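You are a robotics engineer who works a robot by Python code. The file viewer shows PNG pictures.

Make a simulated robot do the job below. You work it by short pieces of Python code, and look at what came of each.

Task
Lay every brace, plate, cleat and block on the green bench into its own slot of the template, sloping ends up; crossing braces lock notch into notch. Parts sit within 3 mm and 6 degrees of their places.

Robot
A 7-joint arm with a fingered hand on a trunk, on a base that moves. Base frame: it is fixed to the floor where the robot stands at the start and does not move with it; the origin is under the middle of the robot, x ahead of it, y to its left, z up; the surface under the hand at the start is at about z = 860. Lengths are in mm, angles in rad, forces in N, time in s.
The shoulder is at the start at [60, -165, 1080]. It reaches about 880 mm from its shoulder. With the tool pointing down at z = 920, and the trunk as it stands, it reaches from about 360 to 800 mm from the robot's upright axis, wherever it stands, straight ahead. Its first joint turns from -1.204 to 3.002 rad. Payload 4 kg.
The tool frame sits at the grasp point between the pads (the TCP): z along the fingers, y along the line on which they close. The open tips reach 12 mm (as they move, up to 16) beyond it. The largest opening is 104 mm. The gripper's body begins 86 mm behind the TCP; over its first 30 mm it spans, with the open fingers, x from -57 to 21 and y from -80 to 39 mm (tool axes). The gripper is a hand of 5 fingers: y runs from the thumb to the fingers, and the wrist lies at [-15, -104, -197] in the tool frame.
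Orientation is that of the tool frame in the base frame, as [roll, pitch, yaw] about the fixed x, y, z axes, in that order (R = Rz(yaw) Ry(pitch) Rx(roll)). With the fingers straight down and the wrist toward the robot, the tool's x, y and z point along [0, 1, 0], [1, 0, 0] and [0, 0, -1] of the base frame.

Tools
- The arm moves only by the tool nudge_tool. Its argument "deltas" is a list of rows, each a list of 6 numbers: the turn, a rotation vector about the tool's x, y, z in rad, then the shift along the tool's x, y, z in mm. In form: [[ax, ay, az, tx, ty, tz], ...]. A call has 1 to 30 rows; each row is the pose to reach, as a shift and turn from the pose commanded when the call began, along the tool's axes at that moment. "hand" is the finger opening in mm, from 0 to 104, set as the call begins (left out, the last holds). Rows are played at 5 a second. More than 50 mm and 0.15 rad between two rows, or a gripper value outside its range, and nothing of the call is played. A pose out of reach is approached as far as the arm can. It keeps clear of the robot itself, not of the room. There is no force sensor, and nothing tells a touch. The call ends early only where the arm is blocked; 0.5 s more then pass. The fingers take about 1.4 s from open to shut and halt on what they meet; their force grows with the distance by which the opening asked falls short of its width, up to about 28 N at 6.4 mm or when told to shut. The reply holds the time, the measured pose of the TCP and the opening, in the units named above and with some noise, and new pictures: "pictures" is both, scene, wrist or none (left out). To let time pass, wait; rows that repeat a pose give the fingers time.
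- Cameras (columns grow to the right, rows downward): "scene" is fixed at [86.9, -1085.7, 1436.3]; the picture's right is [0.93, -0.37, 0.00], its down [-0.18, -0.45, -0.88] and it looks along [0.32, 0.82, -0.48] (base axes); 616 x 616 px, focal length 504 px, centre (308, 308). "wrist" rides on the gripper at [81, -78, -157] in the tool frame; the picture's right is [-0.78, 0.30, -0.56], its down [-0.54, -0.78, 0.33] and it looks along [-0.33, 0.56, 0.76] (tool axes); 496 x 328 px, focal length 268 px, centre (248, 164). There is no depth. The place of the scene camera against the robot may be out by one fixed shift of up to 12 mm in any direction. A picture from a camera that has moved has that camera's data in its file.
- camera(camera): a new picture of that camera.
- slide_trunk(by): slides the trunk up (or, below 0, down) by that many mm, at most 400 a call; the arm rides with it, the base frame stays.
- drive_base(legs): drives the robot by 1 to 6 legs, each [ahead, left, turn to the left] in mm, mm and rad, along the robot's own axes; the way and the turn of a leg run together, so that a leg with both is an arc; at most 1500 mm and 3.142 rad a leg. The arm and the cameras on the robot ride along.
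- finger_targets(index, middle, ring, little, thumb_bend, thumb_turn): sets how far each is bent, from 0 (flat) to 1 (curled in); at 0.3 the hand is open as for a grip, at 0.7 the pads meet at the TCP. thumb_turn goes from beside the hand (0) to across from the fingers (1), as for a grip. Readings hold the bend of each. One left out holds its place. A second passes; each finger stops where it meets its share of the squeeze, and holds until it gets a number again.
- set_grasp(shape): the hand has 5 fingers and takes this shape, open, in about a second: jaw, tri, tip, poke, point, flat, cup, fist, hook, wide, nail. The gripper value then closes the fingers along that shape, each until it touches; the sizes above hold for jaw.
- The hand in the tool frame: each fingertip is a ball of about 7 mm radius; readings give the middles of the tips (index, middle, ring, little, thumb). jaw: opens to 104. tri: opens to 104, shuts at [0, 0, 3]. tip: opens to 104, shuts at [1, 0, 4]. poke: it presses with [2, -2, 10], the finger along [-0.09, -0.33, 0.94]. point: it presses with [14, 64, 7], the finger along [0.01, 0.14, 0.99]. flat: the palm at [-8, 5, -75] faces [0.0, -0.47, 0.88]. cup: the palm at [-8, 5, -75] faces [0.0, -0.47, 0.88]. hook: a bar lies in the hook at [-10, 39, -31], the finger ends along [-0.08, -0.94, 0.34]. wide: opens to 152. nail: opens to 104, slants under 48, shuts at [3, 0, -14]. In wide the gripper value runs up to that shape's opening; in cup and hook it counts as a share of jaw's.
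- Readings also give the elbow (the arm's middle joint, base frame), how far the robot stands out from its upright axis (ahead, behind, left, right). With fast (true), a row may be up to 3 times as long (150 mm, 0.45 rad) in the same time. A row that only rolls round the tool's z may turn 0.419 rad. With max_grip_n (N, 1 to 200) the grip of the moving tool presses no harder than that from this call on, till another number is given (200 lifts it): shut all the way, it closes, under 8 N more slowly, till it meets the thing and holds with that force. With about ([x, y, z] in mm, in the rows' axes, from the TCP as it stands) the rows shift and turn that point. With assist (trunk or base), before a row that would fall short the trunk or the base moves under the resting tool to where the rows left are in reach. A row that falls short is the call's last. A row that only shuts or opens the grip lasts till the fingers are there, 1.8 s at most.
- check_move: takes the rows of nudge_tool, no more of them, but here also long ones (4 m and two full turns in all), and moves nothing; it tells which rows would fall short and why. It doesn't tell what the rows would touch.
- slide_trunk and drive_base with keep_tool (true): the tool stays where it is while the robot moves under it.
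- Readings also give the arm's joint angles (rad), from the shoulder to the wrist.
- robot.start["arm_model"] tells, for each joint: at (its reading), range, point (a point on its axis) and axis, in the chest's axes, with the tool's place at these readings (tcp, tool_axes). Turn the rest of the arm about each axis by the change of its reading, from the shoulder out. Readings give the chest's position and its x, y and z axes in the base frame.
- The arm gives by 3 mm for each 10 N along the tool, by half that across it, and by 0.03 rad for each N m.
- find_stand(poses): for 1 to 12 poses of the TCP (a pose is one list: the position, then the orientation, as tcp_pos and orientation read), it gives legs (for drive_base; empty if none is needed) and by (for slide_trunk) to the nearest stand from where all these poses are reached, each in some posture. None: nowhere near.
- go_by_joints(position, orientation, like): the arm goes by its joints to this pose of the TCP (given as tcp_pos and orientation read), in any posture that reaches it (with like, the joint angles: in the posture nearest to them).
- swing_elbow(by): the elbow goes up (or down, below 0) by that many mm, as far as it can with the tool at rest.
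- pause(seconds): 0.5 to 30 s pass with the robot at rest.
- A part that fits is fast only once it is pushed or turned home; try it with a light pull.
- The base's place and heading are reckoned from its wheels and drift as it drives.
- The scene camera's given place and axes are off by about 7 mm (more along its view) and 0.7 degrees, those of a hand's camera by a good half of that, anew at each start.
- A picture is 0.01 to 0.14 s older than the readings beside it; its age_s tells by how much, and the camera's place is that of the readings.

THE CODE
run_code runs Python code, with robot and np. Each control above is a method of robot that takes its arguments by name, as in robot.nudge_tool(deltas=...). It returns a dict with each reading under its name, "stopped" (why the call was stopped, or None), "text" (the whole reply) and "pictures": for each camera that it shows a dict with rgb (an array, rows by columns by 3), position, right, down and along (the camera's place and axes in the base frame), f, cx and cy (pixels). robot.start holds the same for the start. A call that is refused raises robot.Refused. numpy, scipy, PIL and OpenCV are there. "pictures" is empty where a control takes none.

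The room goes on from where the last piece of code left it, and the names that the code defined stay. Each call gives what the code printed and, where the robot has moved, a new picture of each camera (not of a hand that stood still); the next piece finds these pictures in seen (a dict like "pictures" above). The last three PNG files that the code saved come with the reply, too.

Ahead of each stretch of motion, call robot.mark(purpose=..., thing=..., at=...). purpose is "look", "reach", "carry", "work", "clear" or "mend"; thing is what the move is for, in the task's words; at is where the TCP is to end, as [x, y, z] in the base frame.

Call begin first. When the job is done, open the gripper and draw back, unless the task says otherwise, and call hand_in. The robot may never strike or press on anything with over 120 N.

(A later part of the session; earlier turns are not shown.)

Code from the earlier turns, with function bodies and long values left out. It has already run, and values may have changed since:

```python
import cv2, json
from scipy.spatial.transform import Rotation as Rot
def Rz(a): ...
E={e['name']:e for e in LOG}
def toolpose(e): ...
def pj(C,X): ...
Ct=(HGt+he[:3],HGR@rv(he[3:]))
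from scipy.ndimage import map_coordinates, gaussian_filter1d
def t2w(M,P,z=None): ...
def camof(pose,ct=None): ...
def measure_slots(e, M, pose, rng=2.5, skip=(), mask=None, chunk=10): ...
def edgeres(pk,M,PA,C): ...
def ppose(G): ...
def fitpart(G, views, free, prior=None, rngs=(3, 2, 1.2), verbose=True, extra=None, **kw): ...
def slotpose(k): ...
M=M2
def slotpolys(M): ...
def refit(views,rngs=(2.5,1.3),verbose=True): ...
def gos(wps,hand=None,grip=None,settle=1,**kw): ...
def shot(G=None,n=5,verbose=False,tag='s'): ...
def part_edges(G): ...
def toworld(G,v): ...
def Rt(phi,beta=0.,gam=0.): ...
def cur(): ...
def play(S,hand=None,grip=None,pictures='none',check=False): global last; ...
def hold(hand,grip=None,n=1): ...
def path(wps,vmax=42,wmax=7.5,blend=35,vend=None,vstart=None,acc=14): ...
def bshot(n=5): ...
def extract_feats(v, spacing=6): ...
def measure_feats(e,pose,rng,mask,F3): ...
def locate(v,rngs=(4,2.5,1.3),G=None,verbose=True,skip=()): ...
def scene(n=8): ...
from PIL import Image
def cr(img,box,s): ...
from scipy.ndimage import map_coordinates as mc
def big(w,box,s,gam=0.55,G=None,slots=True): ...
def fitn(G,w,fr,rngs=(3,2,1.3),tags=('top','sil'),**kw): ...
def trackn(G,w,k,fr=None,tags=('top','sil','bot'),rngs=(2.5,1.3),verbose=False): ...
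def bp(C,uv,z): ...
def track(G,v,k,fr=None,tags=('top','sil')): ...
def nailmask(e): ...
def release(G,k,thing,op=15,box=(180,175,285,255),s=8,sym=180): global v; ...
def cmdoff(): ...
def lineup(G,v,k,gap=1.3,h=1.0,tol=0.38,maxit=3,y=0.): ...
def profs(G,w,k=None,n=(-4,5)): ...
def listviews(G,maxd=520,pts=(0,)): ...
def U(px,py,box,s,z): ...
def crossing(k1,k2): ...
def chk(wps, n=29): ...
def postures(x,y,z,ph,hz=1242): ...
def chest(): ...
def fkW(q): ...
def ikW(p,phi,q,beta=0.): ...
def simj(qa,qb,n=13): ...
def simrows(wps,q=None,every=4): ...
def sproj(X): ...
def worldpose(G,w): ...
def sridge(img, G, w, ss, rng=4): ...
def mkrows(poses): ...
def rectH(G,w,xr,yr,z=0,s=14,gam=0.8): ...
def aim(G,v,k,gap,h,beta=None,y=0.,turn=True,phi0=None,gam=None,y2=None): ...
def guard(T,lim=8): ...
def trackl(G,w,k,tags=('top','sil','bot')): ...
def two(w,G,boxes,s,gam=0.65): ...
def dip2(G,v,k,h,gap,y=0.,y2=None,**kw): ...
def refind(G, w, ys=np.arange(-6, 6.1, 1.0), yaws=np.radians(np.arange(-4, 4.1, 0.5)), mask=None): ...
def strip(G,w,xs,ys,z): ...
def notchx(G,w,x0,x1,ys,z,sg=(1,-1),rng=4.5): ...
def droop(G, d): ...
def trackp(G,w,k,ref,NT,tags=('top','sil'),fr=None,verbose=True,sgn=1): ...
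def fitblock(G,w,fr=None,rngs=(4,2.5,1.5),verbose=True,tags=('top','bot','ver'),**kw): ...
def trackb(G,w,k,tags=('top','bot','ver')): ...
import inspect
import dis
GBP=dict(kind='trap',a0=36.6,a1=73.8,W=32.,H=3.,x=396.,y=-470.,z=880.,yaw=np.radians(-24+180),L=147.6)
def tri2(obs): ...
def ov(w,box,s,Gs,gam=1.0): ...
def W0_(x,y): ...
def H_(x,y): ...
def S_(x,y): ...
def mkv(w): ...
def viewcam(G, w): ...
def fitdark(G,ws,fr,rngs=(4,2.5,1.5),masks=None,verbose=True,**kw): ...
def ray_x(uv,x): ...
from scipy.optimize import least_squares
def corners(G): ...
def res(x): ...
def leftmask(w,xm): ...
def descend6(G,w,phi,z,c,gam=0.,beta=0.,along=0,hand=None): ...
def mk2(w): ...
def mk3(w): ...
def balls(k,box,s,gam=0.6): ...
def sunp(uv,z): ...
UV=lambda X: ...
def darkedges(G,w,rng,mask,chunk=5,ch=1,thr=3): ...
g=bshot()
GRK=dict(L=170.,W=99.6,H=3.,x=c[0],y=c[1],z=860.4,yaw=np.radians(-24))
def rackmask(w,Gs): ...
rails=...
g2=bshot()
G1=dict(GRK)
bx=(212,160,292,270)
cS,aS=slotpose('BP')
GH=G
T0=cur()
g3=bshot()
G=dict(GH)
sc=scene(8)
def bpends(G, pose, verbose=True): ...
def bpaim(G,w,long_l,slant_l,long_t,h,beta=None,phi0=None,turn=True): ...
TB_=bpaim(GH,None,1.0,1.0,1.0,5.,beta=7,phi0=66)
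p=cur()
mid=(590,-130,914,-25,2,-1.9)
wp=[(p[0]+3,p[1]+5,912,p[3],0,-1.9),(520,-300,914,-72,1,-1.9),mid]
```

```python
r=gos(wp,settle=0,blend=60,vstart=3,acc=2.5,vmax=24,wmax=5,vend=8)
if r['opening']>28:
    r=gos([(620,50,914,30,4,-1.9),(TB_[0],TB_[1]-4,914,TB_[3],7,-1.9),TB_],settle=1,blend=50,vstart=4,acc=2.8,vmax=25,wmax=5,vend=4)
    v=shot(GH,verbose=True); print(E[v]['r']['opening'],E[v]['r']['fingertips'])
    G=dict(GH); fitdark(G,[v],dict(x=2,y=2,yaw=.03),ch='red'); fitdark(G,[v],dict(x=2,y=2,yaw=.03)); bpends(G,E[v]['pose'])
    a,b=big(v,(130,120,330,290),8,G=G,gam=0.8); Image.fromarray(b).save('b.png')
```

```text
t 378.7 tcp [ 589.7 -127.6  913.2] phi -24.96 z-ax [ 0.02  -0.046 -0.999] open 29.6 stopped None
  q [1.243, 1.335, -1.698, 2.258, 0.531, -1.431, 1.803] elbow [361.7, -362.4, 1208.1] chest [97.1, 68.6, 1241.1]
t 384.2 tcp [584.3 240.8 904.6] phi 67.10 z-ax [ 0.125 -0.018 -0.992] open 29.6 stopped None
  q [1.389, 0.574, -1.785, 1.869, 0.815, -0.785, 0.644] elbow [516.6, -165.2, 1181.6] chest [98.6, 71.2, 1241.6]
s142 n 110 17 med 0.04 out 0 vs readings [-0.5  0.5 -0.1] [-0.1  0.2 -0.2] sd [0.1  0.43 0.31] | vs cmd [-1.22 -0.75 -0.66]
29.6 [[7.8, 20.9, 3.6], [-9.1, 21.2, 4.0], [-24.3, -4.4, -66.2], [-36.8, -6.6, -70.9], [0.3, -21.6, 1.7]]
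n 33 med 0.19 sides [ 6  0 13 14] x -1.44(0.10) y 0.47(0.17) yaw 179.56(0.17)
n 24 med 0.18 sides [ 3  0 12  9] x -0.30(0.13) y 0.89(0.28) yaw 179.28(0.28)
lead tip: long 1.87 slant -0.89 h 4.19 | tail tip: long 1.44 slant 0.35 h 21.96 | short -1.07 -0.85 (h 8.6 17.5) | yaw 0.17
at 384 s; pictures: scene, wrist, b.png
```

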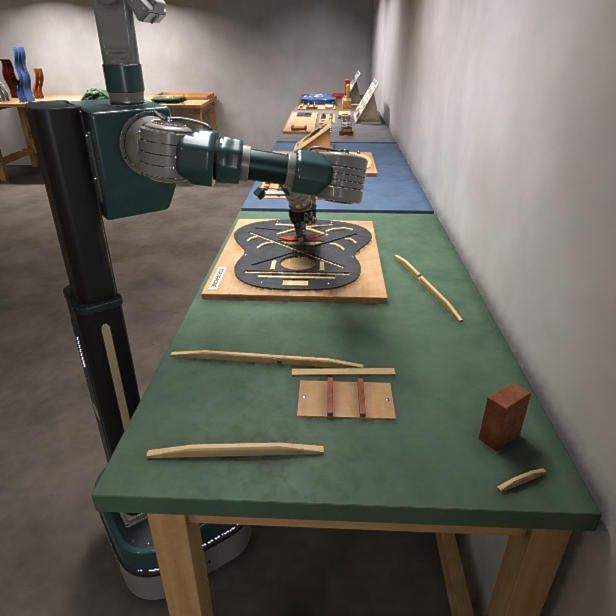

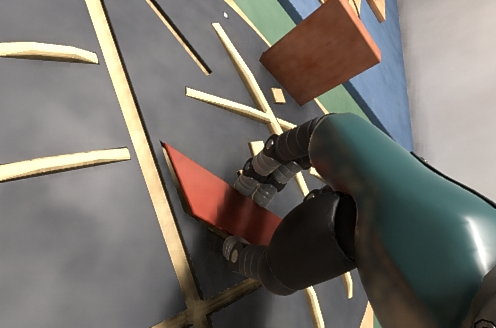

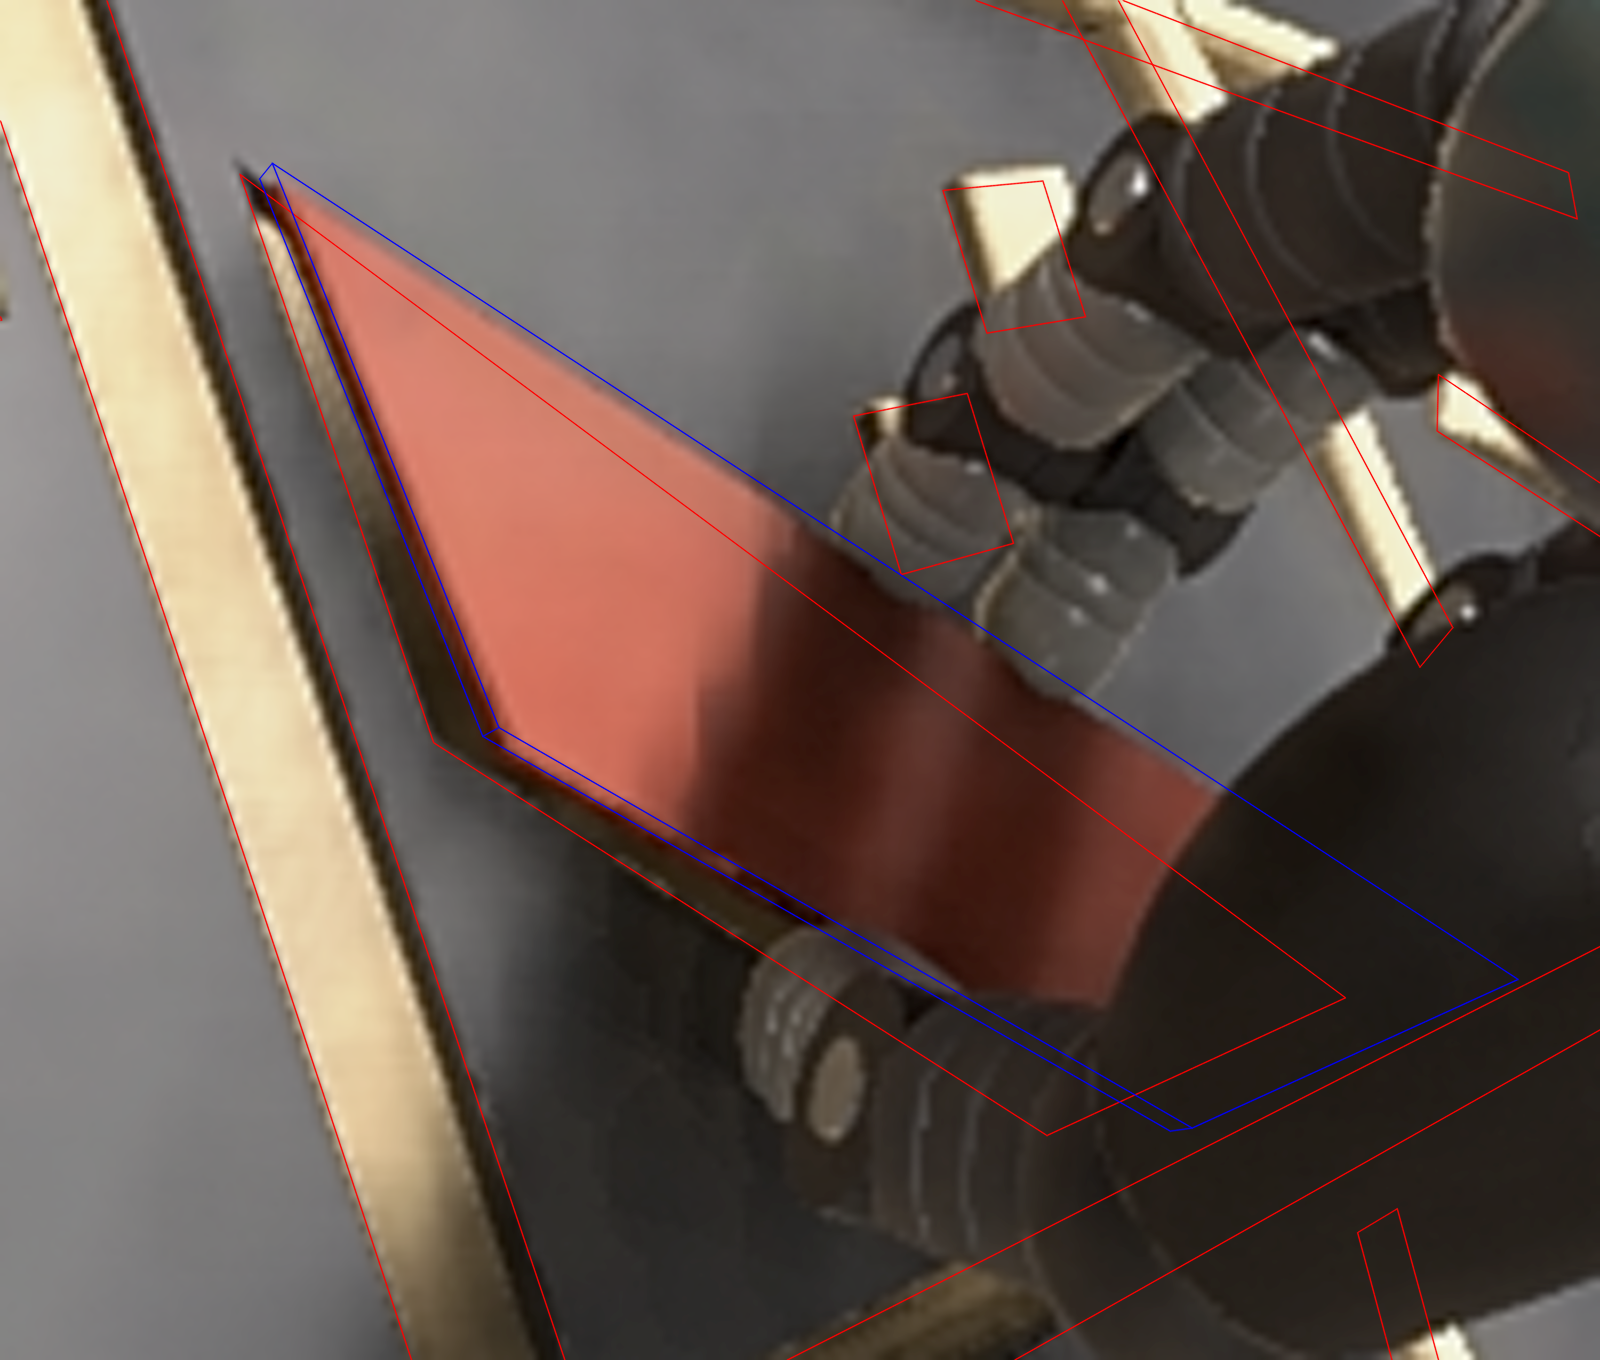

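```python
a,b=big(v,(0,0,330,328),5,gam=0.6); Image.fromarray(b).save('b.png')
from collections import Counter
ms=E[v]['ms']; print(type(ms),len(ms), ms[0] if len(ms) else None); print(Counter([m[0] if not isinstance(m,dict) else m.get('k') for m in ms]))
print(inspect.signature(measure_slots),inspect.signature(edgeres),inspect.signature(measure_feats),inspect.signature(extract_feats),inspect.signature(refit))
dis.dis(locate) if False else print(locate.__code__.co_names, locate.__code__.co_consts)
```

```text
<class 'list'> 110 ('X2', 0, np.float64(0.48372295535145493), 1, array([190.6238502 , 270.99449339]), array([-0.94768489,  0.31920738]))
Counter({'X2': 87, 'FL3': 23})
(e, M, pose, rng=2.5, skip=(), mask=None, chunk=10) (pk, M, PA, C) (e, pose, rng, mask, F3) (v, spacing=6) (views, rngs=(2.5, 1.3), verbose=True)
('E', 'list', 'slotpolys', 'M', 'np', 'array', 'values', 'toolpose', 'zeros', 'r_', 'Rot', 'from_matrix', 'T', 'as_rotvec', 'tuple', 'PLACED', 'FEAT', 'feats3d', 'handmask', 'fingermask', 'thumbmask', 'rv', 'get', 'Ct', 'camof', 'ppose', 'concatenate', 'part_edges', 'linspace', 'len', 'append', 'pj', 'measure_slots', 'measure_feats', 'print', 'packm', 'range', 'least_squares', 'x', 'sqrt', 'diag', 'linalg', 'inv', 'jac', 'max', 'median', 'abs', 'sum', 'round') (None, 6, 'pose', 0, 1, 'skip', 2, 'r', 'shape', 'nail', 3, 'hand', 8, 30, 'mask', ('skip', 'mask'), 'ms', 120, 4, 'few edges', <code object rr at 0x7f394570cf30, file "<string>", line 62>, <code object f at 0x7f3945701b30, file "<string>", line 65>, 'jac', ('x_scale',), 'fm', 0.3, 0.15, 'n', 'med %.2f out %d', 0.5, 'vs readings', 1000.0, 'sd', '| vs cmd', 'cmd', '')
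at 384 s; pictures: b.png
```

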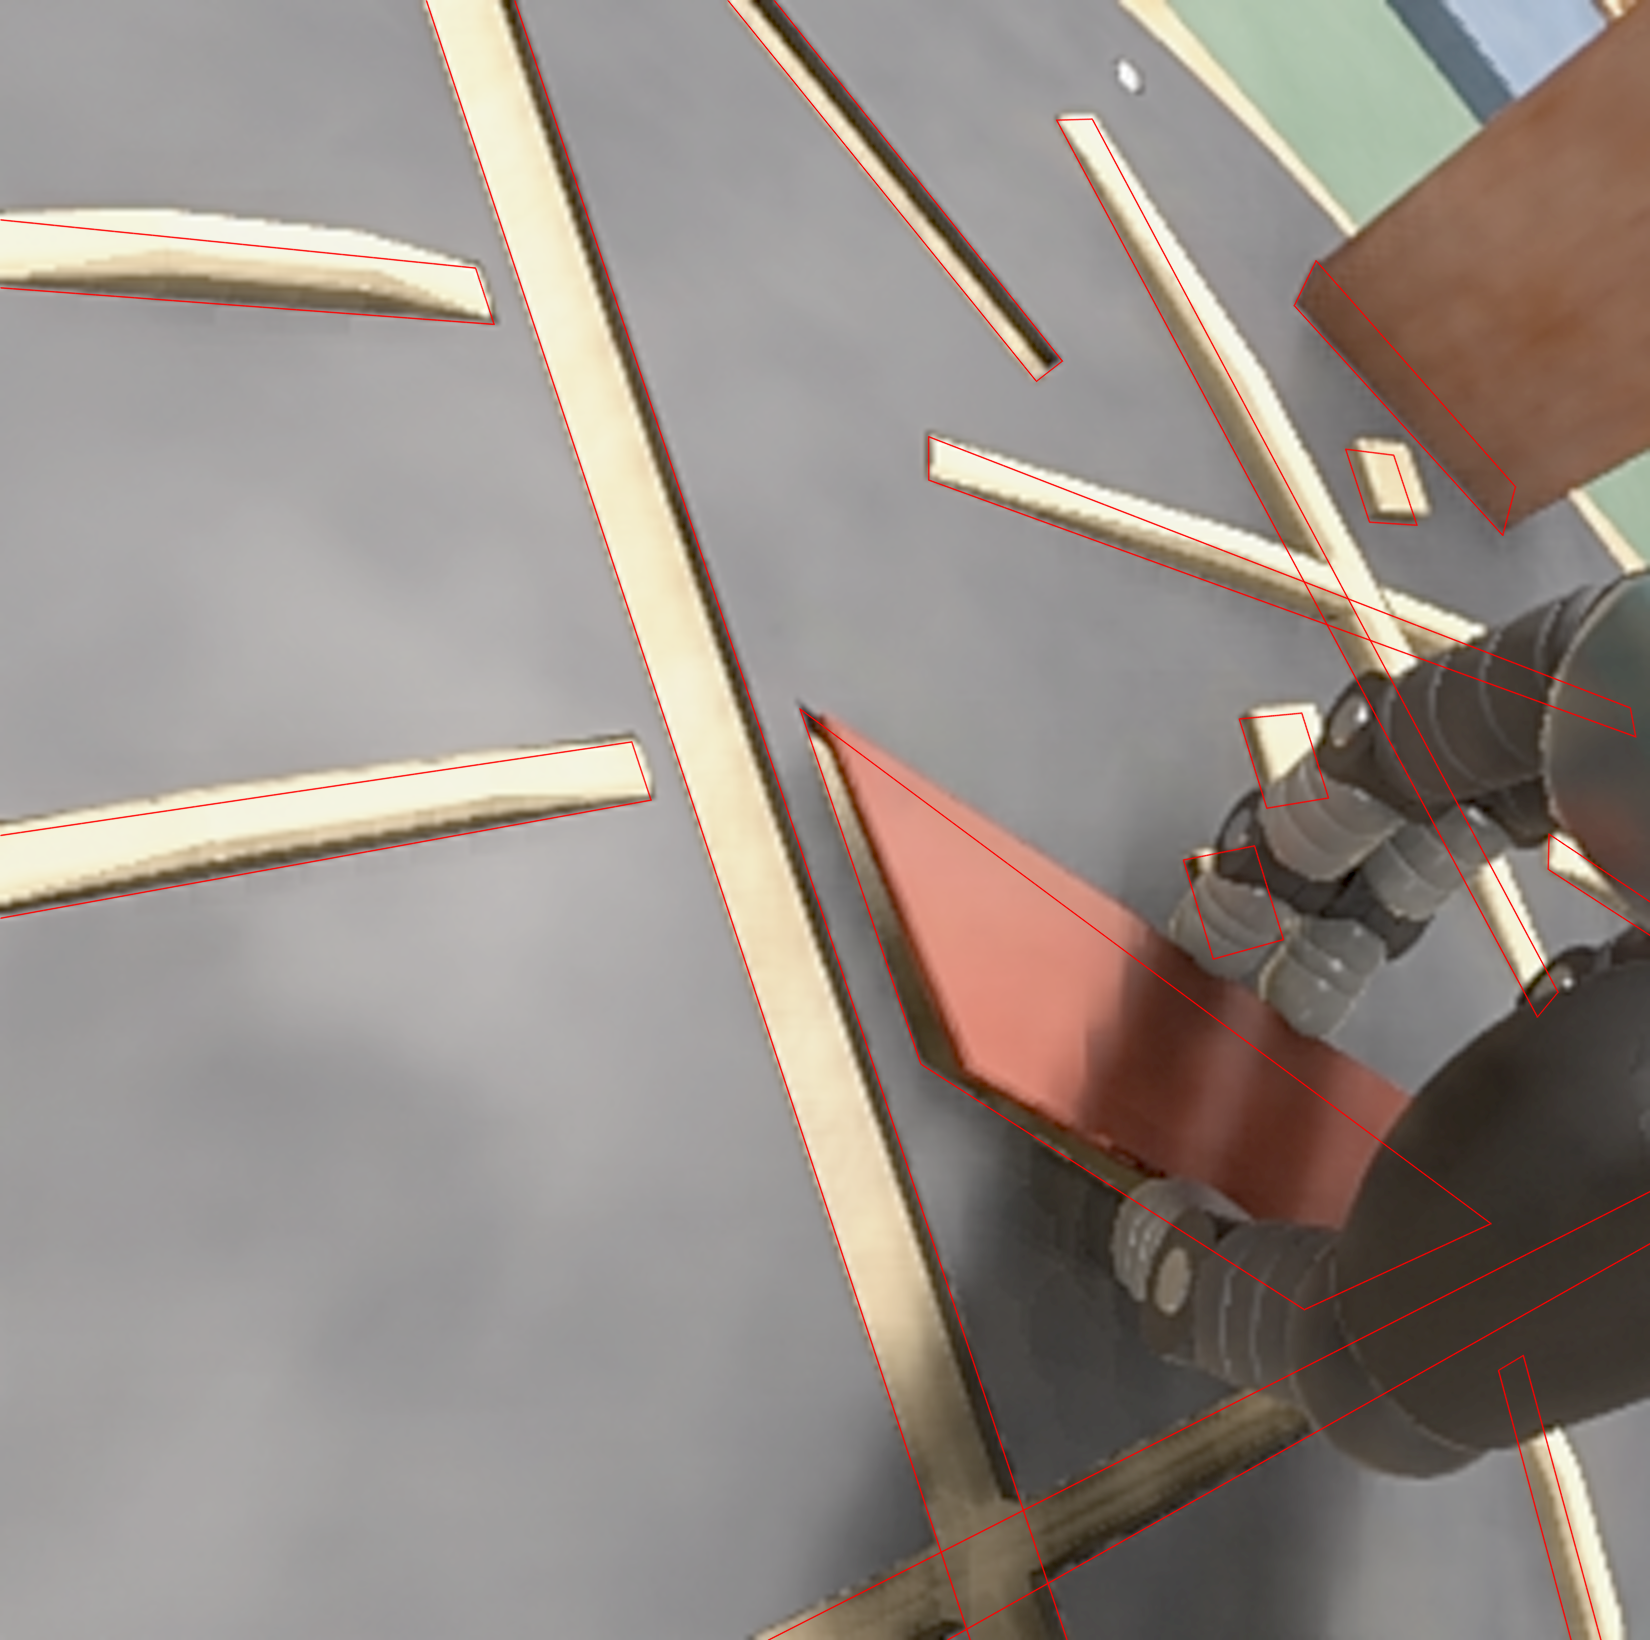

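```python
def rimedges(w,pose,segs,rng,mask,chunk=6,thr=0.035):
    # segs: (A,B,inward) world points of a rim; near rims: brighter inside; far rims: darker inside (the wall)
    C=camof(pose); rgb=E[w]['pic']['rgb'].astype(float); img=(rgb[...,0]*0.6+rgb[...,1]*0.4); out=[]
    for A,B,nin in segs:
        near=(C[0]-A)@nin<0; Lw=np.linalg.norm(B-A); s=3.
        while s<Lw-3:
            X=A+(B-A)*s/Lw; u=pj(C,X); d=pj(C,X+(B-A)/Lw)-u; sc_=np.linalg.norm(d); d/=sc_; s+=chunk/sc_
            nr=np.array([-d[1],d[0]]); dn=nr@(pj(C,X+nin)-u); nr*=np.sign(dn)
            if not near:
                wall=nr@(pj(C,X-[0,0,3.5])-u)
                if wall<1.6: continue
            ss=np.arange(-rng-2,rng+2.01,0.25); pts=u+ss[:,None,None]*nr+np.linspace(-chunk/2,chunk/2,7)[None,:,None]*d-0.5; ii=np.round(pts).astype(int)
            if ii.min()<0 or ii[...,0].max()>495 or ii[...,1].max()>327 or not mask[ii[...,1],ii[...,0]].all(): continue
            pr=mc(img,[pts[...,1],pts[...,0]],order=1).mean(1); gq=gaussian_filter1d(pr,2,order=1)*4*(1 if near else -1)/(pr.mean()+5); j=np.argmax(np.where(np.abs(ss)<=rng,gq,-1e9))
            if gq[j]<thr or not(gq[j]>=gq[j-1] and gq[j]>=gq[j+1]): continue
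            dj=0.5*(gq[j-1]-gq[j+1])/(gq[j-1]-2*gq[j]+gq[j+1]); out.append((X,u+nr*(ss[j]+dj*0.25),nr,near))
    return out
def slotsegs(keys):
    S=slotpolys(M); out=[]
    for k in keys:
        Pw=np.array([t2w(M,q) for q in S[k]]); c=Pw.mean(0)
        for i in range(4):
            A,B=Pw[i],Pw[(i+1)%4]; d=(B-A)/np.linalg.norm(B-A); n=np.array([-d[1],d[0],0]); n*=np.sign(n@(c-A))
            if k in('X1','X2') and np.linalg.norm(B-A)>100:
                o=np.array([t2w(M,q) for q in S['X2' if k=='X1' else 'X1']]); oc=o.mean(0); od=o[1]-o[0]; od/=np.linalg.norm(od); on=np.array([-od[1],od[0],0]); t=(oc-A)@on/(d@on)
                out+=[(A,A+d*(t-8),n),(A+d*(t+8),B,n)]
            else: out.append((A,B,n))
    return out
def partsmask(w,Gs,m=None,grow=4):
    m=mkv(w) if m is None else m
    for G in Gs:
        C=viewcam(G,w); p,R=ppose(G); ed=part_edges(G); pts=np.array([p+R@e[0] for e in ed]+[p+R@e[1] for e in ed]); pts=np.concatenate([pts,(pts[:len(ed)]+pts[len(ed):])/2]); pts=pts[(pts-C[0])@C[1][:,2]>15]
        if len(pts)<3: continue
        hull=cv2.convexHull(np.round(np.clip(pj(C,pts),-3000,3000)).astype(np.int32)); cv2.fillConvexPoly(m,hull,0); cv2.polylines(m,[hull],True,0,grow)
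    return m
def locate2(w,keys,Gs=(),mask=None,rngs=(3,1.5),verbose=True,rs=0.0008,nearonly=('X1',)):
    p0,R0=toolpose(E[w]); pose=E[w]['pose']; x=np.r_[pose[0]-p0,Rot.from_matrix(pose[1]@R0.T).as_rotvec()]; m=partsmask(w,Gs) if mask is None else mask
    P=lambda x:(p0+x[:3],Rot.from_rotvec(x[3:]).as_matrix()@R0)
    for rng in rngs:
        ms=[(k,)+q for k in keys for q in rimedges(w,P(x),slotsegs([k]),rng,m) if q[3] or k not in nearonly]
        X=np.array([q[1] for q in ms]); U=np.array([q[2] for q in ms]); N=np.array([q[3] for q in ms])
        f=lambda x: np.r_[((pj(camof(P(x)),X)-U)*N).sum(1)/0.2,x[:3]/1.5,x[3:]/rs]
        s=least_squares(f,x,loss='soft_l1',x_scale=[1,1,1,.003,.003,.003]); x=s.x
    r=f(x)[:-6]*0.2; sd=np.sqrt(np.diag(np.linalg.inv(s.jac.T@s.jac)))
    if verbose: print(w,{(k,nr):(int(sum(1 for q in ms if q[0]==k and q[4]==nr)),round(float(np.median([ri for q,ri in zip(ms,r) if q[0]==k and q[4]==nr])),2)) for k in keys for nr in(True,False) if any(q[0]==k and q[4]==nr for q in ms)},'vs readings',np.round(x[:3],2),np.round(x[3:]*1e3,1),'sd',np.round(sd[:3],2),'moved',np.round(P(x)[0]-pose[0],2))
    E[w]['pose']=P(x); E[w]['ms2']=ms; return ms
def mkBP(w):
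    m=partsmask(w,[GH]); m[290:325,150:262]=1; m[278:300,236:256]=1; return m
ms=locate2(v,['X1','X2','FL3'],mask=mkBP(v))
a,b=big(v,(100,110,300,328),8,gam=0.6)
for q in ms: cv2.circle(b,tuple(map(int,(q[2]-[100,110])*8)),3,(0,255,255),-1)
Image.fromarray(b).save('b.png')
```

```text
s142 {('X1', True): (8, 0.03), ('X2', True): (51, 0.13), ('X2', False): (51, 0.25), ('FL3', True): (14, 0.1), ('FL3', False): (14, 0.03)} vs readings [-0.64  1.36 -0.75] [0.4 0.3 0. ] sd [0.09 0.07 0.13] moved [-0.09  0.86 -0.68]
at 384 s; pictures: b.png
```

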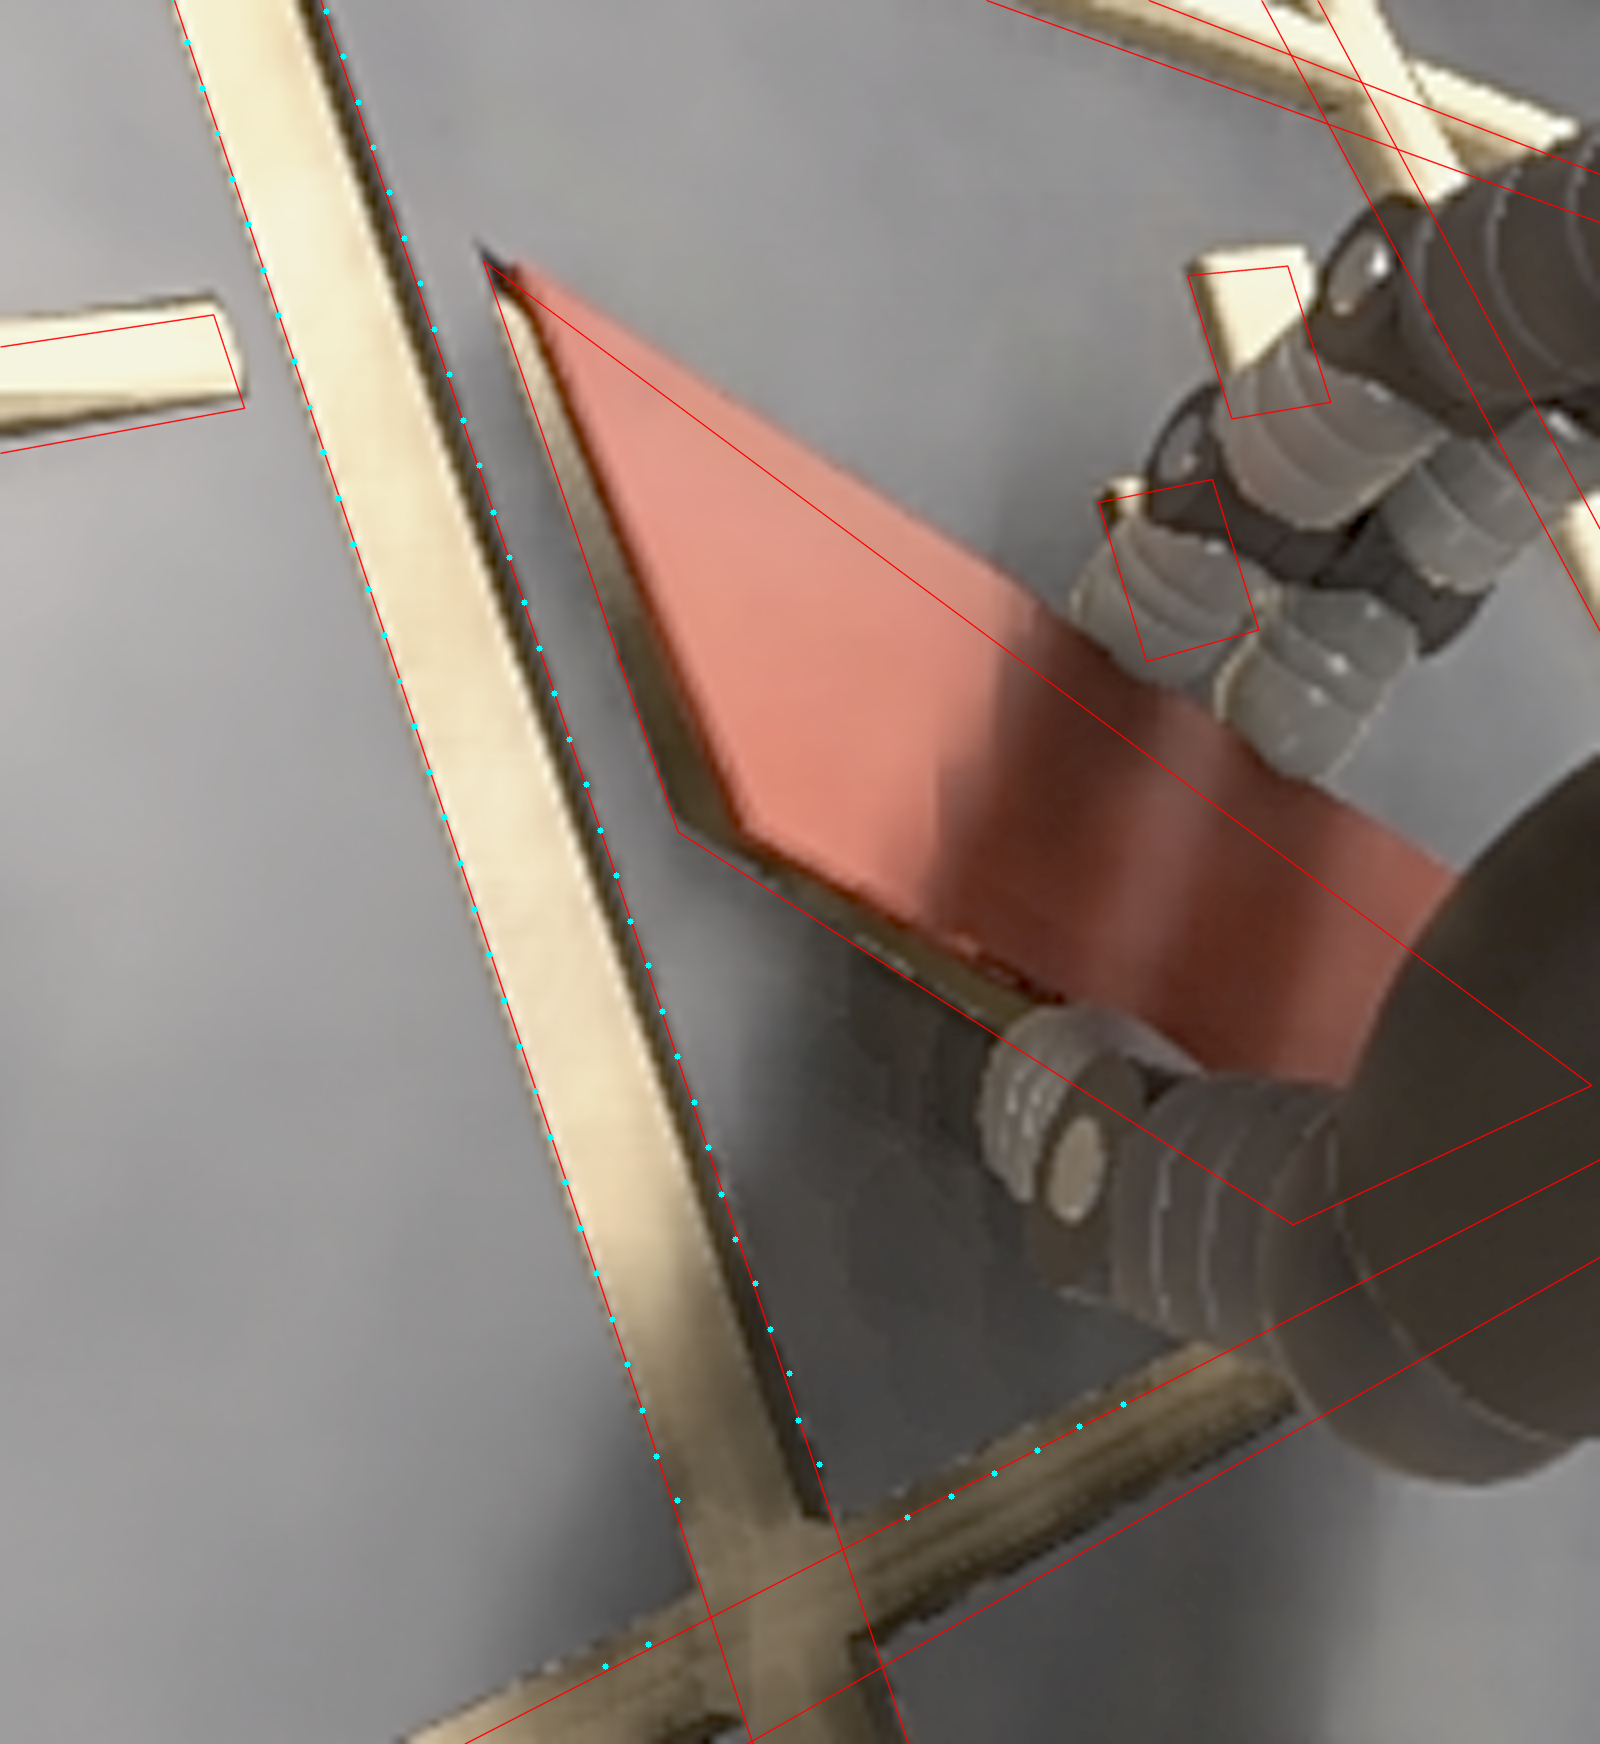

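```python
p_,R_=E[v]['pose']; E[v]['pose']=(p_-2.6*np.array([-0.09,0.86,-0.68]),R_)
ms=locate2(v,['X1','X2','FL3'],mask=mkBP(v),rngs=(1.5,1.2,1.0),nearonly=())
a,b=big(v,(100,110,300,328),8,gam=0.6)
for q in ms: cv2.circle(b,tuple(map(int,(q[2]-[100,110])*8)),3,(0,255,255),-1)
Image.fromarray(b).save('b.png')
```

```text
s142 {('X1', True): (9, 0.24), ('X1', False): (4, 0.8), ('X2', True): (51, 0.15), ('X2', False): (50, 0.34), ('FL3', True): (14, 0.14), ('FL3', False): (14, 0.03)} vs readings [-0.36 -0.33  0.18] [ 0.8  0.2 -0. ] sd [0.11 0.08 0.17] moved [ 0.04  0.54 -0.83]
at 384 s; pictures: b.png
```

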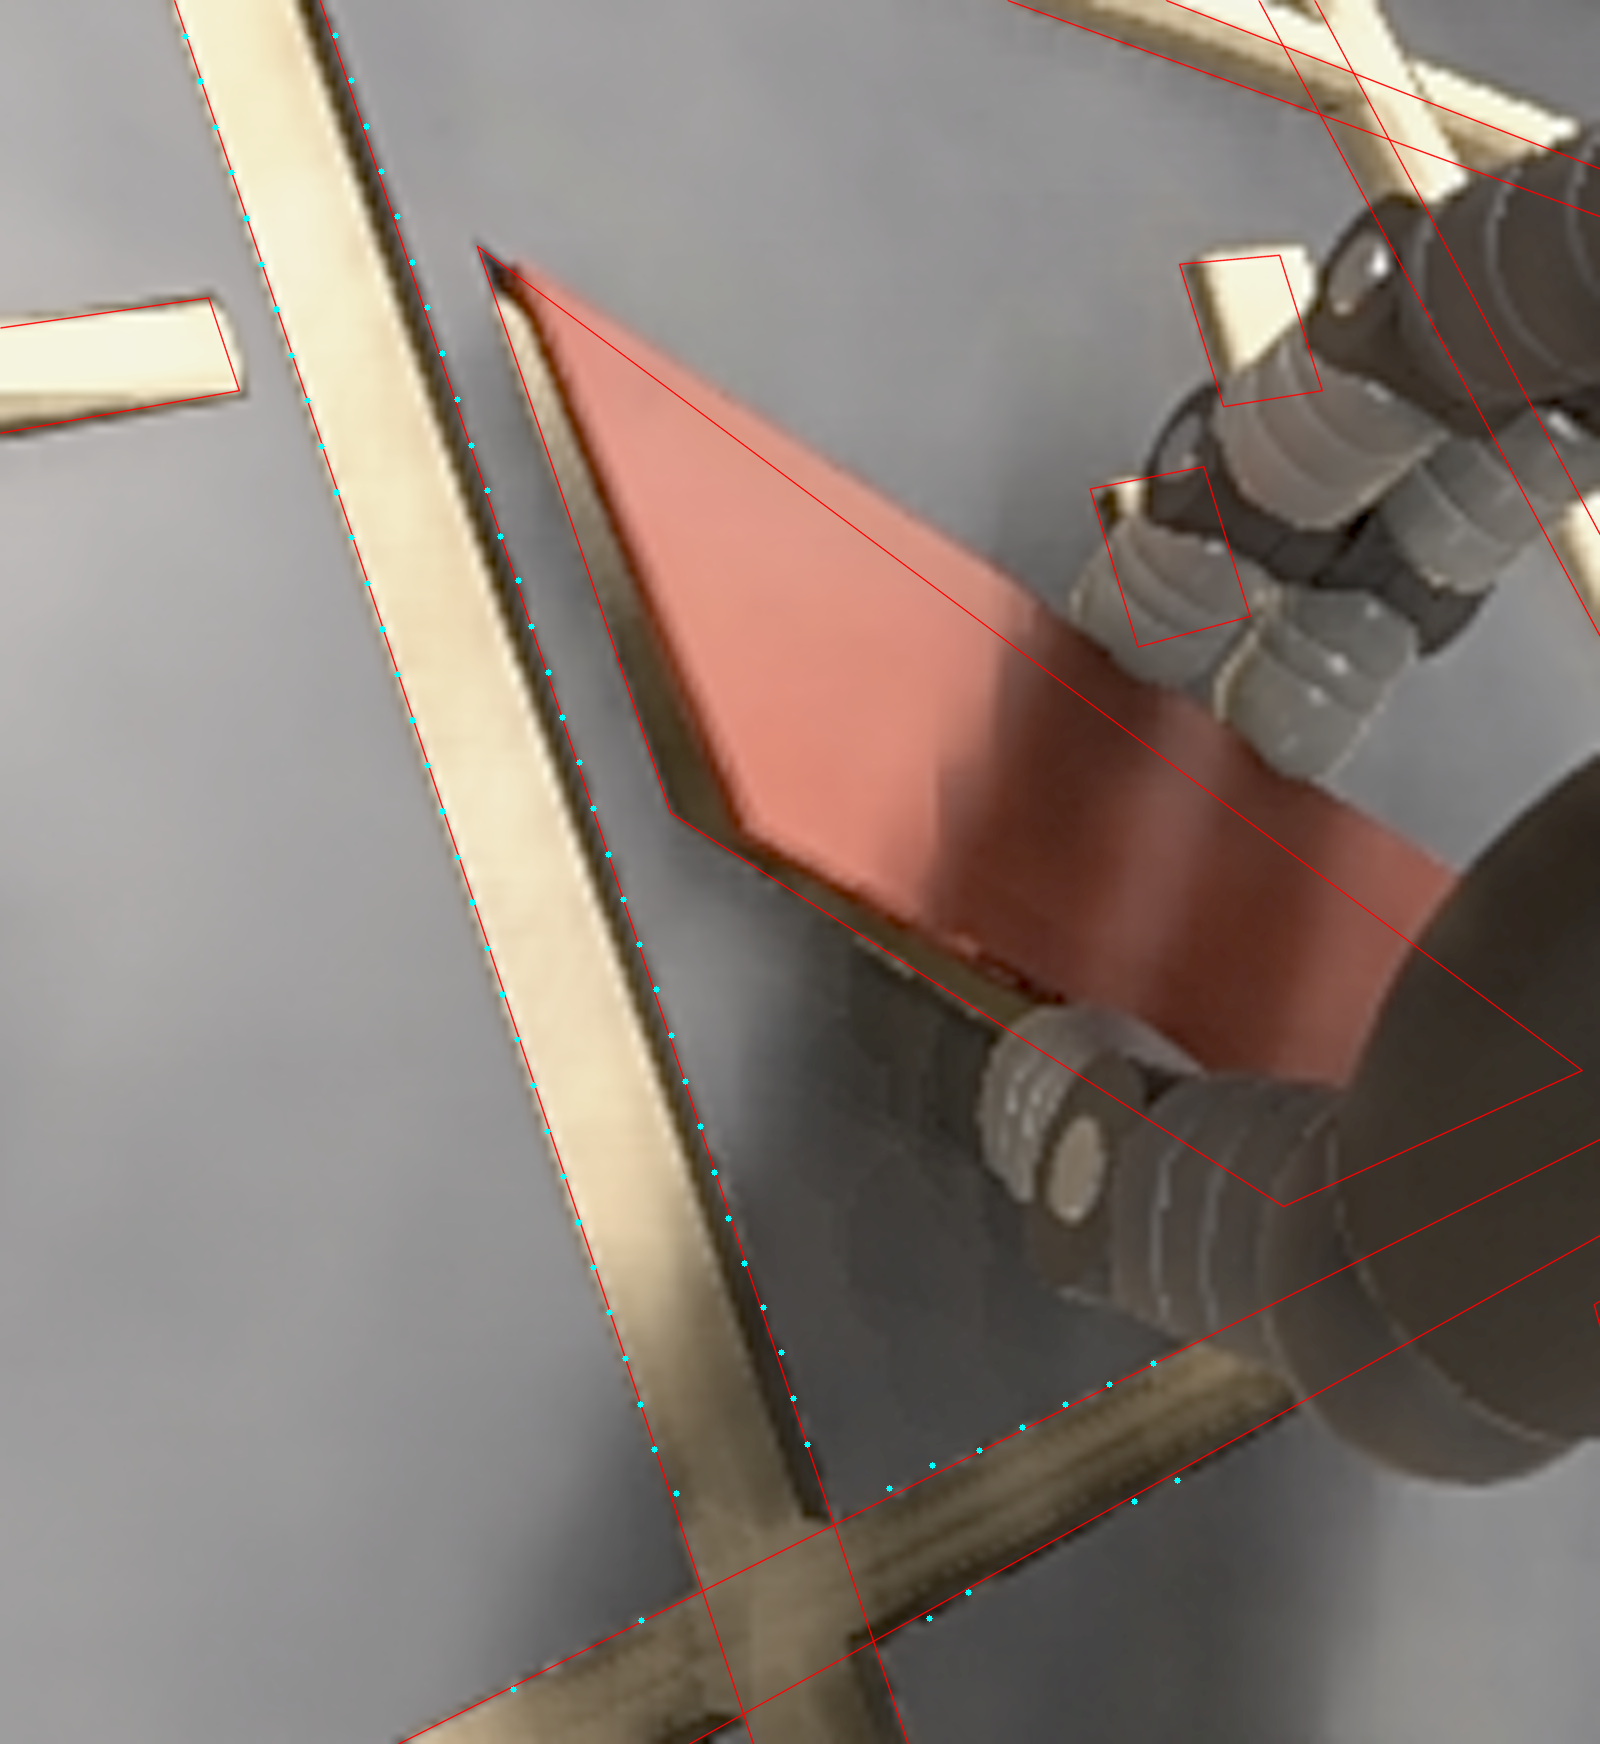

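```python
print({k:round(float(GH[k]),3) for k in('x','y','z','yaw','pit','rol')})
def resid(G,w,ch):
    ms=darkedges(G,w,1.5,mkv(w),ch=ch); p,R=ppose(G); Ed=part_edges(G); o={}
    for i,t,u,nr in ms: o.setdefault(i//3,[]).append((round(float(t),2),round(float(-(pj(Ct,p+R@(Ed[i][0]+(Ed[i][1]-Ed[i][0])*t))-u)@nr),2)))
    for k in o: print(w,ch,k,[x[1] for x in o[k]])
for w in(g3,v):
    for ch in('red',1): resid(GH,w,ch)
bpends(GH,E[v]['pose'])
b1=(150,130,215,225)
Image.fromarray(np.hstack([ov(w,b1,13,[GH],0.7) for w in(g3,v)])).save('a.png')
```

```text
{'x': -1.332, 'y': 0.353, 'z': 5.3, 'yaw': 3.127, 'pit': 0.002, 'rol': -0.034}
g141 red 0 [-0.17, -0.06, 0.0, 0.07, 0.05, -0.01]
g141 red 2 [-0.27, -0.2, -0.22, 0.12, 0.18, 0.14, 0.16, 0.46, 0.52, 0.36, 0.07, 0.31, 0.05]
g141 red 3 [-0.25, -0.24, -0.22, -0.08, -0.07, -0.2, -0.16, -0.15, -0.15, -0.19, -0.18, -0.22, 0.35, -1.04]
g141 1 0 [-0.04, 0.05, 0.02, 0.09, 0.06]
g141 1 2 [-0.32, -0.22, 0.55, -0.09]
g141 1 3 [-0.22, -0.19, -0.18, 1.48, 0.06, -0.14, -0.12, -0.11, -0.12, -0.14, -0.11, -0.17, 0.6]
s142 red 0 [1.08, 0.82, 0.65, 0.62, 0.74, 0.57]
s142 red 2 [0.11, 0.58, 0.29, 0.08, 0.13, 0.07, -0.22, -0.14, -0.34, -0.35, -0.28, -0.38, -0.55]
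s142 red 3 [0.86, 0.45, 0.42, 0.43, 0.39, 0.36, 0.31, 0.27, 0.21, -0.06, -0.15, -0.33, -0.19, -0.21]
s142 1 0 [1.28, 1.18, 0.81]
s142 1 2 [1.17, 0.96, 1.04, 0.89, 0.75, 0.74, 0.38, 0.38, 0.57, 0.4, -0.06]
s142 1 3 [0.96, 0.52, 0.51, 0.54, 0.51, 0.49, 0.47, 0.46, 0.49, 0.29]
lead tip: long 2.92 slant -0.65 h 4.61 | tail tip: long 2.80 slant -1.71 h 22.31 | short -2.19 -2.13 (h 9.0 17.8) | yaw 0.04
at 384 s; pictures: a.png
```

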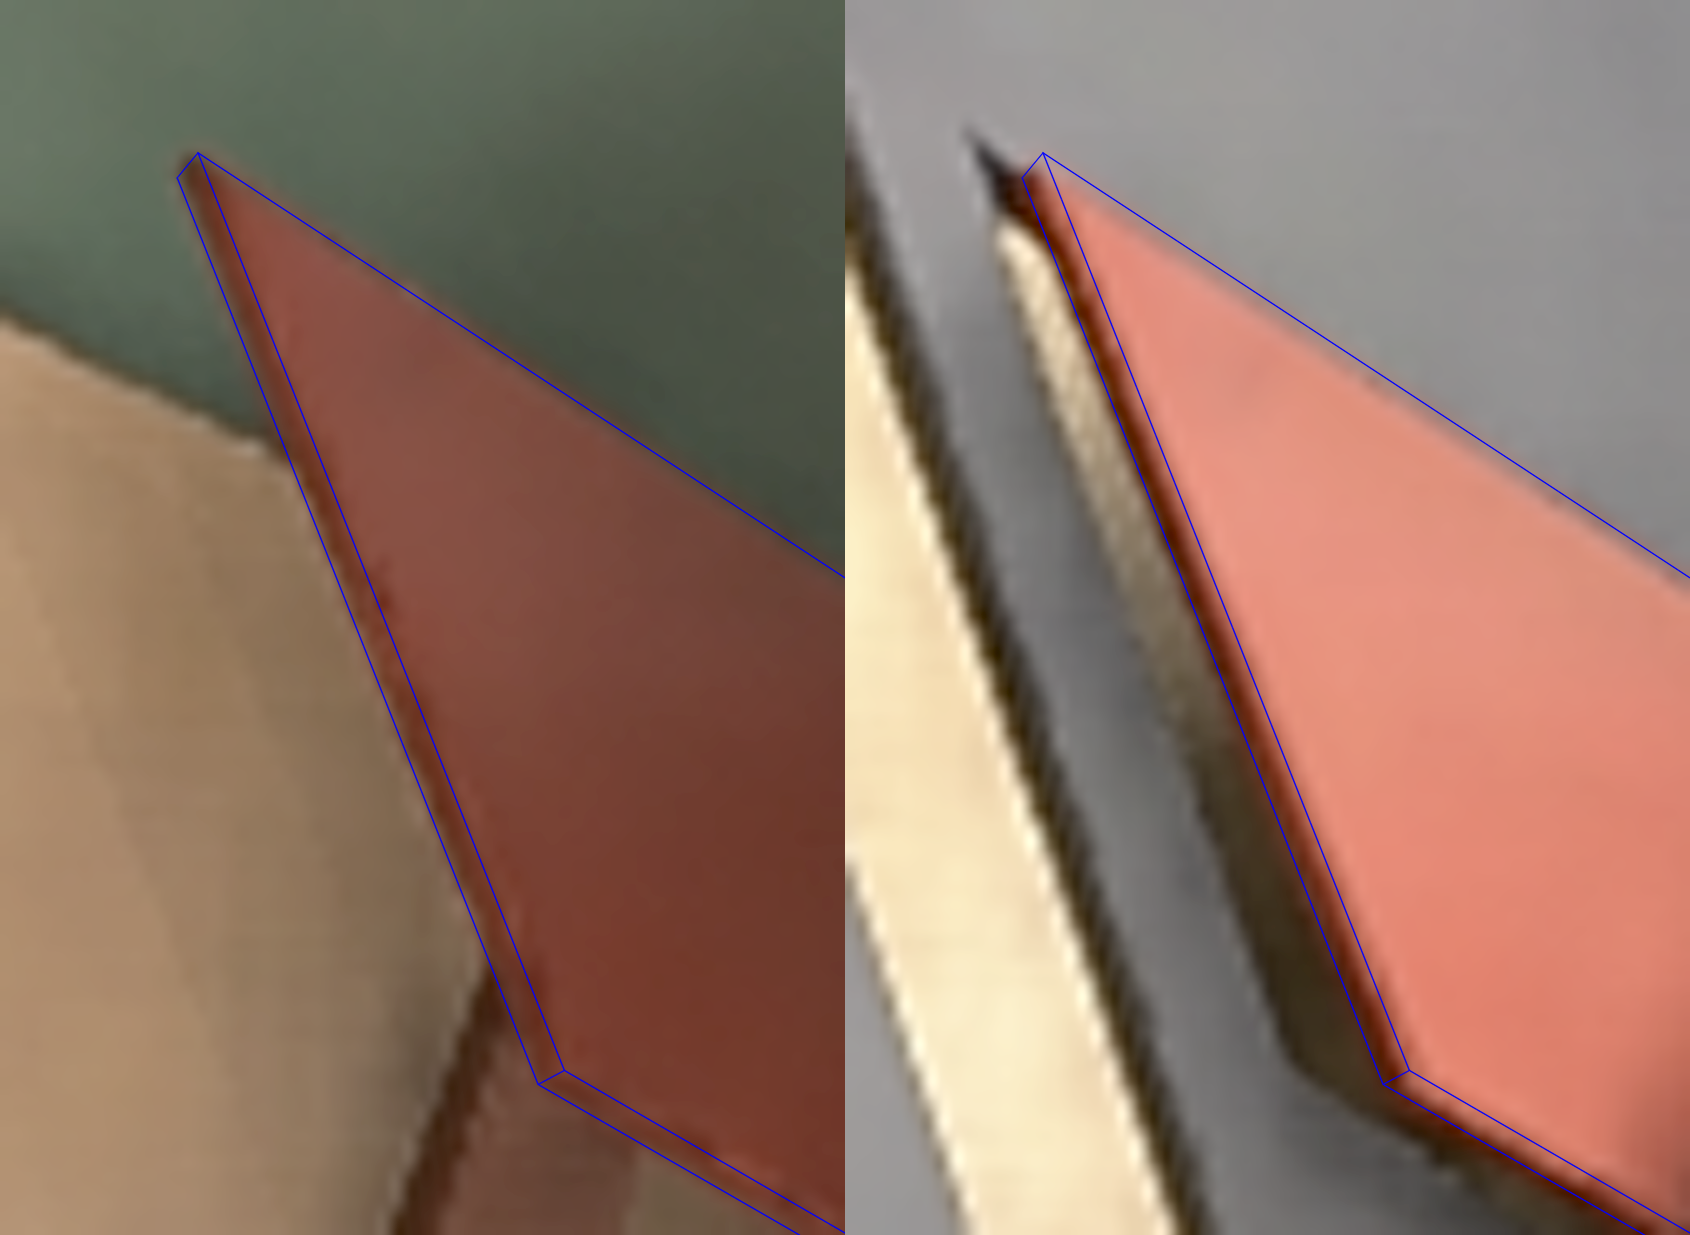

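```python
def topedges(G,w,rng,mask,chunk=5):
    C=viewcam(G,w); p,R=ppose(G); rgb=E[w]['pic']['rgb'].astype(float); out=[]; co=R.T@(C[0]-p)
    for i,(a,b,n1,n2,tag) in enumerate(part_edges(G)):
        if tag!='top': continue
        facing=(co-a)@n1>0; img=rgb[...,0] if facing else rgb[...,0]-rgb[...,1]*1.0
        ua,ub=pj(C,p+R@a),pj(C,p+R@b); Lp=np.linalg.norm(ub-ua); nn=max(1,int((Lp-5)/chunk))
        for t in (2.5+(np.arange(nn)+0.5)*(Lp-5)/nn)/Lp:
            X=a+(b-a)*t; u=pj(C,p+R@X); d=pj(C,p+R@(X+(b-a)*1e-3))-u; d/=np.linalg.norm(d); nr=np.array([-d[1],d[0]]); nr*=np.sign(nr@(pj(C,p+R@(X+n1))-u))
            ss=np.arange(-rng-2,rng+2.01,0.25); pts=u+ss[:,None,None]*nr+np.linspace(-chunk/2,chunk/2,7)[None,:,None]*d-0.5; ii=np.round(pts).astype(int)
            if not mask[ii[...,1].clip(0,327),ii[...,0].clip(0,495)].all(): continue
            pr=mc(img,[pts[...,1],pts[...,0]],order=1).mean(1); gq=-gaussian_filter1d(pr,2,order=1)*4; j=np.argmax(np.where(np.abs(ss)<=rng,gq,-1e9))
            if gq[j]<3 or not(gq[j]>=gq[j-1] and gq[j]>=gq[j+1]): continue
            dj=0.5*(gq[j-1]-gq[j+1])/(gq[j-1]-2*gq[j]+gq[j+1]); out.append((i,t,u+nr*(ss[j]+dj*0.25),nr))
    return out
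def tres(G,w):
    ms=topedges(G,w,1.5,mkv(w)); p,R=ppose(G); Ed=part_edges(G); o={}
    for i,t,u,nr in ms: o.setdefault(i//3,[]).append(round(float((u-pj(Ct,p+R@(Ed[i][0]+(Ed[i][1]-Ed[i][0])*t)))@nr),2))
    for k in o: print(w,k,o[k])
for w in(g2,g3,v): tres(GH,w)
sc=scene(10); Wd=toworld(GH,v); p,R=ppose(Wd); im=cr(sc['rgb'],(270,220,340,255),24).copy()
for e in part_edges(Wd):
    if e[4]=='top': cv2.line(im,tuple(map(int,(sproj(p+R@e[0])-[270,220])*24)),tuple(map(int,(sproj(p+R@e[1])-[270,220])*24)),(0,0,255),1)
Image.fromarray(im).save('a.png')
Image.fromarray(np.hstack([balls(k,bx,11) for k in(g3,v)])).save('b.png')
```

```text
g140 0 [0.73, 0.25, 0.34, 0.19, -0.42]
g140 2 [0.0, -0.13, -0.16, -0.31, -0.18, 0.09, -0.16, -0.02, -0.07, -0.12, -0.14, -0.17, -0.1]
g140 3 [0.46, 0.01, 0.26, 0.27, 0.32, 0.09, 0.17, 0.1, 0.07, 0.01, 0.31, 0.4, 0.48, 0.2]
g141 0 [0.51, 0.08, 0.25, 0.35, -1.17, -0.33]
g141 2 [-0.21, -0.17, -0.21, -0.06, -0.06, -0.08, -0.06, -0.0, 0.1, 0.17, 0.2, 0.12, 0.11]
g141 3 [0.06, 0.16, 0.24, 0.35, 0.14, -0.01, -0.34, -0.86, -0.69, -0.02, 0.15, 0.09, 0.33, -0.54]
s142 0 [1.2, 1.08, 0.83, 0.94, 1.19, 1.18]
s142 2 [-0.68, -0.47, -0.52, -0.59, -0.61, -0.64, -0.67, -0.62, -0.74, -0.71, -0.71, -0.77, -0.71]
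s142 3 [0.99, 0.55, 0.47, 0.51, 0.5, 0.47, 0.48, 0.44, 0.47, 0.43, 0.38, 0.27, 0.44, 0.37]
at 384 s; pictures: a.png, b.png
```

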